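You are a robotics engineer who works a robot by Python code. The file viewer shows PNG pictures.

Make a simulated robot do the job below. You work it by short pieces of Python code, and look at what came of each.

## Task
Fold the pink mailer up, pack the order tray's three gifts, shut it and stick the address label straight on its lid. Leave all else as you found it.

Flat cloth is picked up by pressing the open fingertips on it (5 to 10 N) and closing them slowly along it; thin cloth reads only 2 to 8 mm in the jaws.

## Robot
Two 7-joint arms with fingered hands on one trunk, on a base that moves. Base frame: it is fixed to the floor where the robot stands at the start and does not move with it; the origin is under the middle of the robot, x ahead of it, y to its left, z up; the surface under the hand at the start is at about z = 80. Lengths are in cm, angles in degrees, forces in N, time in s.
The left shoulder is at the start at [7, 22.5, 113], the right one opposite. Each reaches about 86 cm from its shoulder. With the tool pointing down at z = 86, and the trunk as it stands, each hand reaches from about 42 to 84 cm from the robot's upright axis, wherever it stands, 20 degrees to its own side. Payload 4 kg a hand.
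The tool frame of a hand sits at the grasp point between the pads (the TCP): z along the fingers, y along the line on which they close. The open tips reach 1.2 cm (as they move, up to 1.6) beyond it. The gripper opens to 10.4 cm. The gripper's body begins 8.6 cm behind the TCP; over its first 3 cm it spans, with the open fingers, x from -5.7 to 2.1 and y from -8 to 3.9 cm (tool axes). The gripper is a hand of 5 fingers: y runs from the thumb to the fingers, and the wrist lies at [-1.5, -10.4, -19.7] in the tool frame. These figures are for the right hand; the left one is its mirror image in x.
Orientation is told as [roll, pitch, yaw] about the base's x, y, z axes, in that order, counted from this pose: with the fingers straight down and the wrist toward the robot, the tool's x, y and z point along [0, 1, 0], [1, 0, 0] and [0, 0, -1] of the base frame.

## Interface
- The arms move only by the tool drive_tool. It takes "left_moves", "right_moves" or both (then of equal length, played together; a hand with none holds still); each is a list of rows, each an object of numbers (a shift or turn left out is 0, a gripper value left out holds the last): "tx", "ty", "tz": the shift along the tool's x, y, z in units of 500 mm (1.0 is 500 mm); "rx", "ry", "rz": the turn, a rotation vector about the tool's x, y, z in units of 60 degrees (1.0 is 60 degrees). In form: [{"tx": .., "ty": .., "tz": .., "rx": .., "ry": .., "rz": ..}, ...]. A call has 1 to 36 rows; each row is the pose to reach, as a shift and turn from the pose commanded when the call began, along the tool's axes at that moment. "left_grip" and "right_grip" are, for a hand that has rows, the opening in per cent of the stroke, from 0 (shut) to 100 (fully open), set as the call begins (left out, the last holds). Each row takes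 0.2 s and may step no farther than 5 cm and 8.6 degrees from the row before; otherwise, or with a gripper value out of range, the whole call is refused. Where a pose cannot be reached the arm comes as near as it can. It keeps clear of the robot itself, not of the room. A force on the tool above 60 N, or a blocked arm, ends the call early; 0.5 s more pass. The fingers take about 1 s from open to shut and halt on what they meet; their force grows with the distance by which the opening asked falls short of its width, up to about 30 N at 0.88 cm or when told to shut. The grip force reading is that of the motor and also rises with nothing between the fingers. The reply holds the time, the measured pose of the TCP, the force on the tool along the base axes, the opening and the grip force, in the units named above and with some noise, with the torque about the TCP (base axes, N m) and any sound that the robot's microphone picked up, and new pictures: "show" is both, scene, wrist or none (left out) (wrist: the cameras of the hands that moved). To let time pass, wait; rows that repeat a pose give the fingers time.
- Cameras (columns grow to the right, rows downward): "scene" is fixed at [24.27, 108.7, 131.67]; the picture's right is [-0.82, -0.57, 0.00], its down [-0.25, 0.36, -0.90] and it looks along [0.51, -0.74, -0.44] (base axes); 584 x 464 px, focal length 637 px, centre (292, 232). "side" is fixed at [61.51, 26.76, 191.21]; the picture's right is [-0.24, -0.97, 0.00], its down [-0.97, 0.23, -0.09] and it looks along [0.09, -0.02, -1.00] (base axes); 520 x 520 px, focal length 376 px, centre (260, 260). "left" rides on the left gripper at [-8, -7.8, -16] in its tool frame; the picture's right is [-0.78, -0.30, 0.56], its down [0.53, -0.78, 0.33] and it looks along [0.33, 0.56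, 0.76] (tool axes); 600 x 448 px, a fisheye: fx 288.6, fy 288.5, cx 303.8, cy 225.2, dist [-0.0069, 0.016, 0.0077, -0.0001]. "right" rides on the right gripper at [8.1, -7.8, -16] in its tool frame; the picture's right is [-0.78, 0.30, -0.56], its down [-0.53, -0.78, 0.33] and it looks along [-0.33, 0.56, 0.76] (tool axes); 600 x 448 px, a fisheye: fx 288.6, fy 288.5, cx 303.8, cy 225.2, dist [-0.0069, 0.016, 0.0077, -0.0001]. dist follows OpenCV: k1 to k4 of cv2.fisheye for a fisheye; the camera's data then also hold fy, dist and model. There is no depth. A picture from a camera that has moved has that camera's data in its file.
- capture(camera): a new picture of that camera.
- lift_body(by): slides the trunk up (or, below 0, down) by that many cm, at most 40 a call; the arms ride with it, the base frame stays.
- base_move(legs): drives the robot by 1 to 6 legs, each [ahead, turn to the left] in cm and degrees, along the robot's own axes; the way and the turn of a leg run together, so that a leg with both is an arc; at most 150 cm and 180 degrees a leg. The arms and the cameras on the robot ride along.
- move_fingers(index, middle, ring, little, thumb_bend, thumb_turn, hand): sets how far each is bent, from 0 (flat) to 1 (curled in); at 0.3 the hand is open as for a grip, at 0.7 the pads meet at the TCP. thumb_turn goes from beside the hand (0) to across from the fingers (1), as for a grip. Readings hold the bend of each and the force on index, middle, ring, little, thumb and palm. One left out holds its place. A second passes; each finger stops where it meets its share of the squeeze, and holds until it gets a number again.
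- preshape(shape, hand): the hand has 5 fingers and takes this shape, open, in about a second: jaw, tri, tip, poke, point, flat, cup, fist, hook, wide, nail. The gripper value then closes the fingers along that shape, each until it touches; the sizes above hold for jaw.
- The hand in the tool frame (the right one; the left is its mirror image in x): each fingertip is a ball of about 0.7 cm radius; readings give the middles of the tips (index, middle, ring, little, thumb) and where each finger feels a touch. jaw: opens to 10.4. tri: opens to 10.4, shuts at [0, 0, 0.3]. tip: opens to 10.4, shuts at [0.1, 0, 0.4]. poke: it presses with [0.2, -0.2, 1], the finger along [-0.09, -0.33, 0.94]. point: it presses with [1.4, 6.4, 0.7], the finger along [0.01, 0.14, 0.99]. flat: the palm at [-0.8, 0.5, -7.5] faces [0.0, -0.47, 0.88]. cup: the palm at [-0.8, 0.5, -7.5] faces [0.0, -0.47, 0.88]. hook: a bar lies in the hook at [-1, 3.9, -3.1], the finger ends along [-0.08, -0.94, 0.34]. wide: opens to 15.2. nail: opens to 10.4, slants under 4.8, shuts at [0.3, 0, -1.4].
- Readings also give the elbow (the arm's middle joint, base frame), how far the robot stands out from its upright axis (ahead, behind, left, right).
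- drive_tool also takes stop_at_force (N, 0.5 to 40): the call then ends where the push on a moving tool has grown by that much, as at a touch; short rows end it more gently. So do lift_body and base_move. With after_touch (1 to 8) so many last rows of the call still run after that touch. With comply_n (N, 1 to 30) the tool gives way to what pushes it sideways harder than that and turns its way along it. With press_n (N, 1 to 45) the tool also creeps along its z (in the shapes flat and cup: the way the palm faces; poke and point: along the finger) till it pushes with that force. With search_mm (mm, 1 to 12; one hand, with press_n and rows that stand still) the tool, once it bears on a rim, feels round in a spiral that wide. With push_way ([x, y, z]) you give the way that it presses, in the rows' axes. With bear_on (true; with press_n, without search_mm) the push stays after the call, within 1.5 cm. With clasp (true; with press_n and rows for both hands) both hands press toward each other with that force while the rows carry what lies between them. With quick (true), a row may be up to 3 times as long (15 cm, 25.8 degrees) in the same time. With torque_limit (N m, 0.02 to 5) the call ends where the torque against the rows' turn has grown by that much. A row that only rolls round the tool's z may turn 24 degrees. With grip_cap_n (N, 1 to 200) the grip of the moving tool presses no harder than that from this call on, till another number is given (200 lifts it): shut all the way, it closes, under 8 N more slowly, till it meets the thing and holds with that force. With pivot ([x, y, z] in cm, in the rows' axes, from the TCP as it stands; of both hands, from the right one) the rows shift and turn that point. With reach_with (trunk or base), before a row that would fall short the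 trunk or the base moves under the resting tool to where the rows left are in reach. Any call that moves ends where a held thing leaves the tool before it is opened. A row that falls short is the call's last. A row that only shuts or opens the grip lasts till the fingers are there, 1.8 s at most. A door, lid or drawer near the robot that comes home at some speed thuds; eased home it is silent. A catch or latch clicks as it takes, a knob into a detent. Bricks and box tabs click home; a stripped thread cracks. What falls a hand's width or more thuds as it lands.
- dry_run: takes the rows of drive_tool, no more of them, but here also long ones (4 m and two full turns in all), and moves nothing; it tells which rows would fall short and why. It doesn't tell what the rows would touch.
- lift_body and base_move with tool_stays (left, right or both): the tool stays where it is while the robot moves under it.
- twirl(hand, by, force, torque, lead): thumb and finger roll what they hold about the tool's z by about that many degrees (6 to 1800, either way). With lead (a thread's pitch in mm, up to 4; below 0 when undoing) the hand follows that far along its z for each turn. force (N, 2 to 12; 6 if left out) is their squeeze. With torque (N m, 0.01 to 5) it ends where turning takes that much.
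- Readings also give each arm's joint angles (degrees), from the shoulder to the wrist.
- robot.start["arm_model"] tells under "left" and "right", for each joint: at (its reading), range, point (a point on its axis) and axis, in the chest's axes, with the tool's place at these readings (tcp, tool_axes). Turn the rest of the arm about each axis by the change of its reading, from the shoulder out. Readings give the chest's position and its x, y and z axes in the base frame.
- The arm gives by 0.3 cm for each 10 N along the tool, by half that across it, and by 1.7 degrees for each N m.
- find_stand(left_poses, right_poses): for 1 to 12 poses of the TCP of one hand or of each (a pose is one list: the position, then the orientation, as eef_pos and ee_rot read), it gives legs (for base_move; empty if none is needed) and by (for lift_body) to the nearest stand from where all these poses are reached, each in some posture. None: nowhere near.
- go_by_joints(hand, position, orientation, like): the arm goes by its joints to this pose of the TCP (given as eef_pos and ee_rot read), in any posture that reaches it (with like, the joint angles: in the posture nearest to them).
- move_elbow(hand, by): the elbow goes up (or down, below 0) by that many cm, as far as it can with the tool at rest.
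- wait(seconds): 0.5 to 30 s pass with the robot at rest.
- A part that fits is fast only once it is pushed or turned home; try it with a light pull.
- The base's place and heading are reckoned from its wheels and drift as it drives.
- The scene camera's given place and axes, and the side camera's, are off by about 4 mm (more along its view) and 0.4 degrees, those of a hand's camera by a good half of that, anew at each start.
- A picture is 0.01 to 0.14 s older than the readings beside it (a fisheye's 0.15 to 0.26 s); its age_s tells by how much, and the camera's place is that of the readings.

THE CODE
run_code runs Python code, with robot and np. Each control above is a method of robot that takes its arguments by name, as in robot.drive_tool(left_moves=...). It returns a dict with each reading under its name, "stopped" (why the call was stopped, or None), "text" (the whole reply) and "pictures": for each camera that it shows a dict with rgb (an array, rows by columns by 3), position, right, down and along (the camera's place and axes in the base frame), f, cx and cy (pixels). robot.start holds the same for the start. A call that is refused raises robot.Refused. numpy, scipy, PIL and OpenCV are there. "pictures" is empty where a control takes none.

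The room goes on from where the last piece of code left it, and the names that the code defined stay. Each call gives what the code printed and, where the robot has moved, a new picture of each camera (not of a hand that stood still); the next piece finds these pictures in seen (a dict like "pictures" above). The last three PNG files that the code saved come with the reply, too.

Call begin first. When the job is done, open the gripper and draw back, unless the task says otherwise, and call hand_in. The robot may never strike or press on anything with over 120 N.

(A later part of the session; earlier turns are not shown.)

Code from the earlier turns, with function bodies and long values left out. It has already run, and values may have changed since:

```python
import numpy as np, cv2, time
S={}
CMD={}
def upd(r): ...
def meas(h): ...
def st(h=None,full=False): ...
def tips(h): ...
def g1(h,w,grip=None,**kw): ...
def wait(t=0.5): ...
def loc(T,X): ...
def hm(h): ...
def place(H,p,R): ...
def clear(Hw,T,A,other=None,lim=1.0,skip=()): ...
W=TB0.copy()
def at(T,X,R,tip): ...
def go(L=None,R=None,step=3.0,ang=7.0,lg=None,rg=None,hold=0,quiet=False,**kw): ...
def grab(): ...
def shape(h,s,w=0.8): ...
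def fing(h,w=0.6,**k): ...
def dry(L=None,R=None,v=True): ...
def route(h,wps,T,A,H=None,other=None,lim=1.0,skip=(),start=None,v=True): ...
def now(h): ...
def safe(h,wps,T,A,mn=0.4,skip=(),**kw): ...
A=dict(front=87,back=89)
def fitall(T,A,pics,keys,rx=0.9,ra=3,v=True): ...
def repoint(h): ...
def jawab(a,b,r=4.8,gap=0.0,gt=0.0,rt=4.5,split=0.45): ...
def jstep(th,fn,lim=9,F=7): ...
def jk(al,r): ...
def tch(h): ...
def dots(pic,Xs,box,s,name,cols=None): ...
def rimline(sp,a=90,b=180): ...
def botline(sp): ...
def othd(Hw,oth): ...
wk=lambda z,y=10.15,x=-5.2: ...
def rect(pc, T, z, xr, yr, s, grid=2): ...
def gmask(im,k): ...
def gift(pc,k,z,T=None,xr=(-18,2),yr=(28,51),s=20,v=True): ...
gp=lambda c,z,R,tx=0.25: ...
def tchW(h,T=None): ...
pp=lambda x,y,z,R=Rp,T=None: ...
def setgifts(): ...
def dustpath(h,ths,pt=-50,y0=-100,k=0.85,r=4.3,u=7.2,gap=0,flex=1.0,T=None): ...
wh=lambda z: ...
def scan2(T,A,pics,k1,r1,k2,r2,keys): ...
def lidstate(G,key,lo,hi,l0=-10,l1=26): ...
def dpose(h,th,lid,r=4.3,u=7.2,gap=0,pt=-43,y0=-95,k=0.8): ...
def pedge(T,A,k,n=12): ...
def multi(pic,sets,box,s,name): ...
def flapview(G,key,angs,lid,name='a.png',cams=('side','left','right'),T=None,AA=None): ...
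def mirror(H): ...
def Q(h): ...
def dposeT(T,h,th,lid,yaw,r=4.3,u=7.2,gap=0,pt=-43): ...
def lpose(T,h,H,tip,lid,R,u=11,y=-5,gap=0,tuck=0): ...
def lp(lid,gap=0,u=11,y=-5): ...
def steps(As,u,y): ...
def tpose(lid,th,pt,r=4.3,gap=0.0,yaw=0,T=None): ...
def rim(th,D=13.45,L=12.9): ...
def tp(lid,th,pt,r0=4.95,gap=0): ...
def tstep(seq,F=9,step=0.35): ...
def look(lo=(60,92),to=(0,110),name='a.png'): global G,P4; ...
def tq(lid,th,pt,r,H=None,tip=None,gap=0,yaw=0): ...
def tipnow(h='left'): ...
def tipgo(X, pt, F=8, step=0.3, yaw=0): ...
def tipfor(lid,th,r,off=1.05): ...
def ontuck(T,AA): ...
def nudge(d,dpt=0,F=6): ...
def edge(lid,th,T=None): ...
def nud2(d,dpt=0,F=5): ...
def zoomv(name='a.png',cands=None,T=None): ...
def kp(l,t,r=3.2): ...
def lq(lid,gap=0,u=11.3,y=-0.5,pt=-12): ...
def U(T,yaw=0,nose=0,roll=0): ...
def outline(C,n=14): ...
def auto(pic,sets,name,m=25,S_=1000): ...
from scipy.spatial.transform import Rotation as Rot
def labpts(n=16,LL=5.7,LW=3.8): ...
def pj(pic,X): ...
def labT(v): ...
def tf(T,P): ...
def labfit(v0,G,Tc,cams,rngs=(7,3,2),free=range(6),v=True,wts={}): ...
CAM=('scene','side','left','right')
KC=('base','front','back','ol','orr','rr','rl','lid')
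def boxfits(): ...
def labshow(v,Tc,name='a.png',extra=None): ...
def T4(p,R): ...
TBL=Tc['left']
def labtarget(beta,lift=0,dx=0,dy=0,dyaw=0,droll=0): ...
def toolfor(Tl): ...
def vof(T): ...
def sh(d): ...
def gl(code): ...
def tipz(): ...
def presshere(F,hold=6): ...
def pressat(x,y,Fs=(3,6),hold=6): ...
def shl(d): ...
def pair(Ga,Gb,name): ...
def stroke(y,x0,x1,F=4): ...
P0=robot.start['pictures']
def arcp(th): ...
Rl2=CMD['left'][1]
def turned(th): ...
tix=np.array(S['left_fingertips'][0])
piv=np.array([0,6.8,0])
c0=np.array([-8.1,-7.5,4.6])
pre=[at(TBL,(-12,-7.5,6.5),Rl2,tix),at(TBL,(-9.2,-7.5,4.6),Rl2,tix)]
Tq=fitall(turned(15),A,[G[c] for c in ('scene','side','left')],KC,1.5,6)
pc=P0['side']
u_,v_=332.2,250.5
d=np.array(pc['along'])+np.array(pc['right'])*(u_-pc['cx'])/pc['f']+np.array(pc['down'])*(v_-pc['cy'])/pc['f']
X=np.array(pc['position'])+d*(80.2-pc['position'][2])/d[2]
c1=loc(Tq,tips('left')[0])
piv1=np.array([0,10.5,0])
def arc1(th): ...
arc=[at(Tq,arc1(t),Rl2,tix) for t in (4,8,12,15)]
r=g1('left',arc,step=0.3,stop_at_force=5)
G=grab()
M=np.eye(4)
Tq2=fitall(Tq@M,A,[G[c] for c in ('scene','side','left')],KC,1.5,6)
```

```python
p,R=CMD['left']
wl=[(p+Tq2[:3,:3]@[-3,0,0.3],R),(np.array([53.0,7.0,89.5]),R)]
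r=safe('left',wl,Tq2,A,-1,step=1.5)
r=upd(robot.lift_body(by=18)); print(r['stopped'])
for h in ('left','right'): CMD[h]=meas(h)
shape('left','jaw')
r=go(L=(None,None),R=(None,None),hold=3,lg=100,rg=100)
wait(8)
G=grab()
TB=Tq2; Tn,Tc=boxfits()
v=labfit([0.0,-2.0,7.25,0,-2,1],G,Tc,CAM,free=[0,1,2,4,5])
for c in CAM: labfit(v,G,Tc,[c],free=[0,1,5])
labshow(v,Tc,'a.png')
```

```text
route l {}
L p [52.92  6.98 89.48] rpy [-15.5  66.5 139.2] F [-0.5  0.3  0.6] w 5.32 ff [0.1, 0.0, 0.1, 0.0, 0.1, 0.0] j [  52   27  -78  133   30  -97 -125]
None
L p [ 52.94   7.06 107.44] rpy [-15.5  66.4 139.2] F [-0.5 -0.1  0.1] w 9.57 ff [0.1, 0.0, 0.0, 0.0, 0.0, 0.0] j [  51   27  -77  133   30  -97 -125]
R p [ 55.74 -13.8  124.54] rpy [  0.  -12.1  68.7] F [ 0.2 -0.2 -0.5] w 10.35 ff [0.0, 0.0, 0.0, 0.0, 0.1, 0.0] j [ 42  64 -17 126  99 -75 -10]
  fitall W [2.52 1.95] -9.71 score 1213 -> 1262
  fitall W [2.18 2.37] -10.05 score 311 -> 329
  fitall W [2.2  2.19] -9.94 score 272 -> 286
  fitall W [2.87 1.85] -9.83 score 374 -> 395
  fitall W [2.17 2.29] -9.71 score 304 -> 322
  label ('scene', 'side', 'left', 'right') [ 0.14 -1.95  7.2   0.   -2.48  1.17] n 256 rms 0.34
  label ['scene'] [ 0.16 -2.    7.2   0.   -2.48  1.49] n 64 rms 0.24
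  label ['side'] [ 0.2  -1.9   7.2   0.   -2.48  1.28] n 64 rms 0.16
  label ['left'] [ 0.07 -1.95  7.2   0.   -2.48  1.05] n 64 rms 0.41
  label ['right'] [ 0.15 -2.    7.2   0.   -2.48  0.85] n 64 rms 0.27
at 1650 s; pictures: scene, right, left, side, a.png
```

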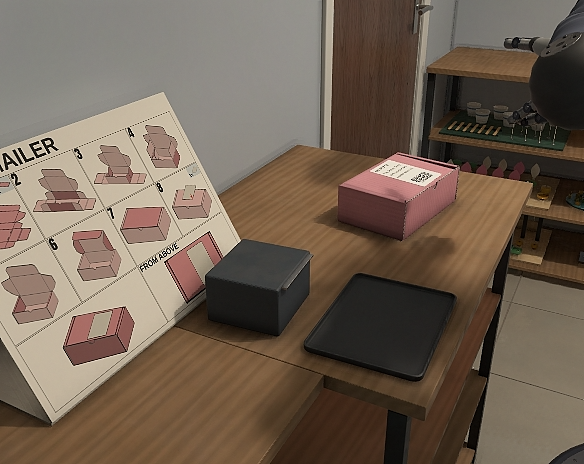

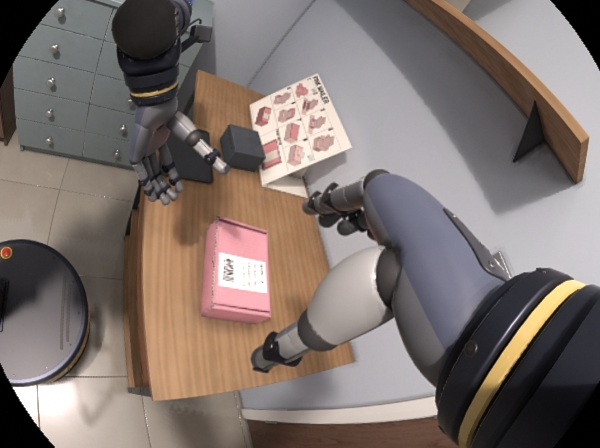

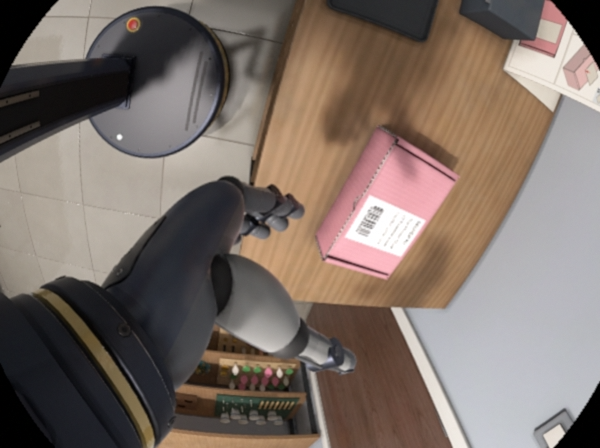

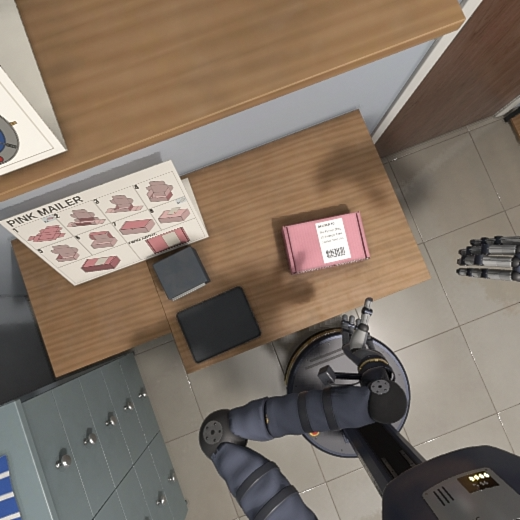

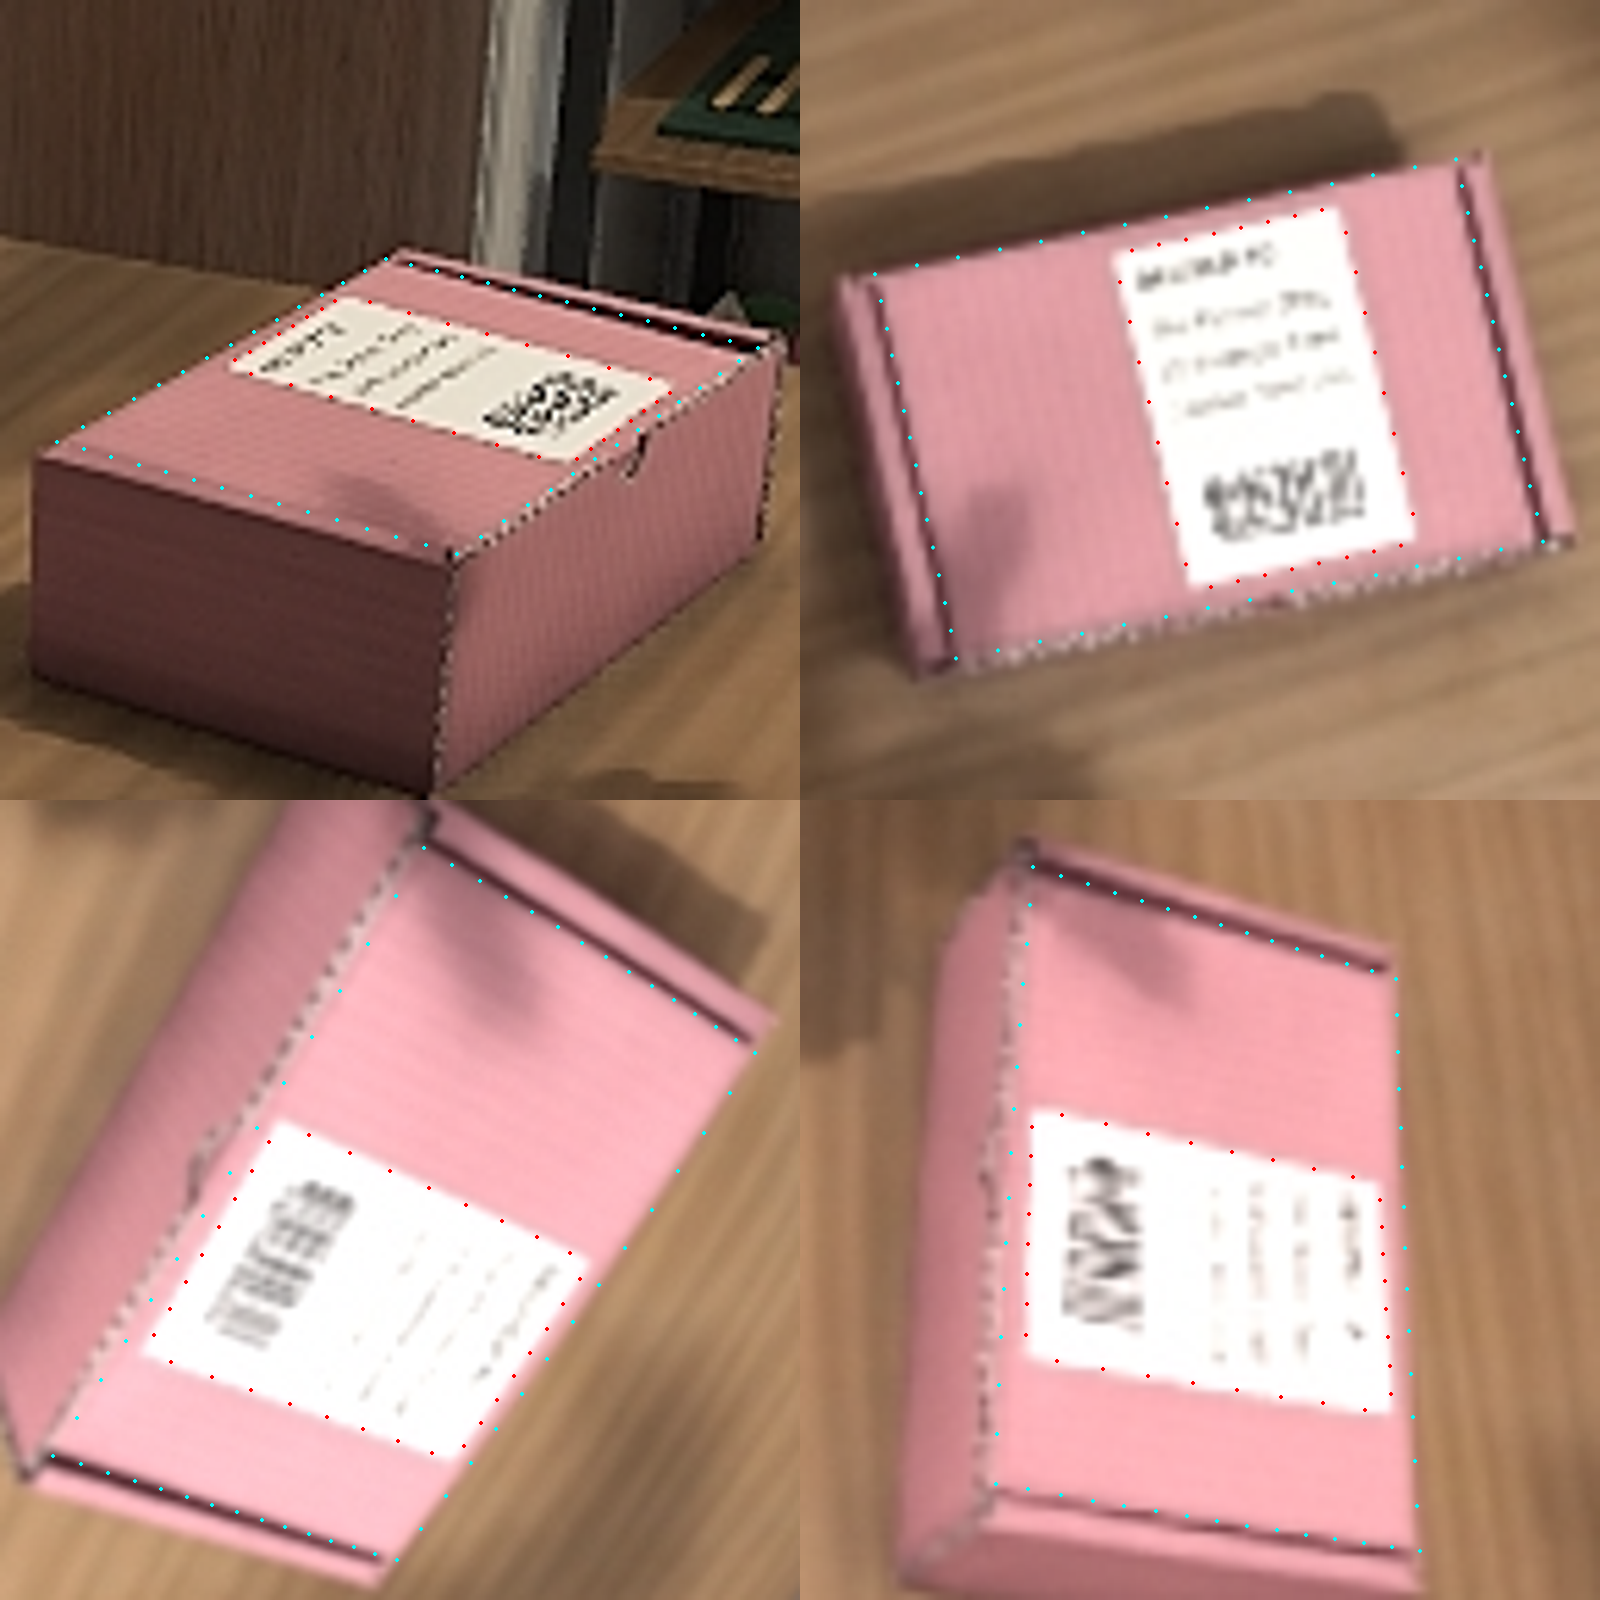

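Request:
hand_in()

```text
Handed in.
```

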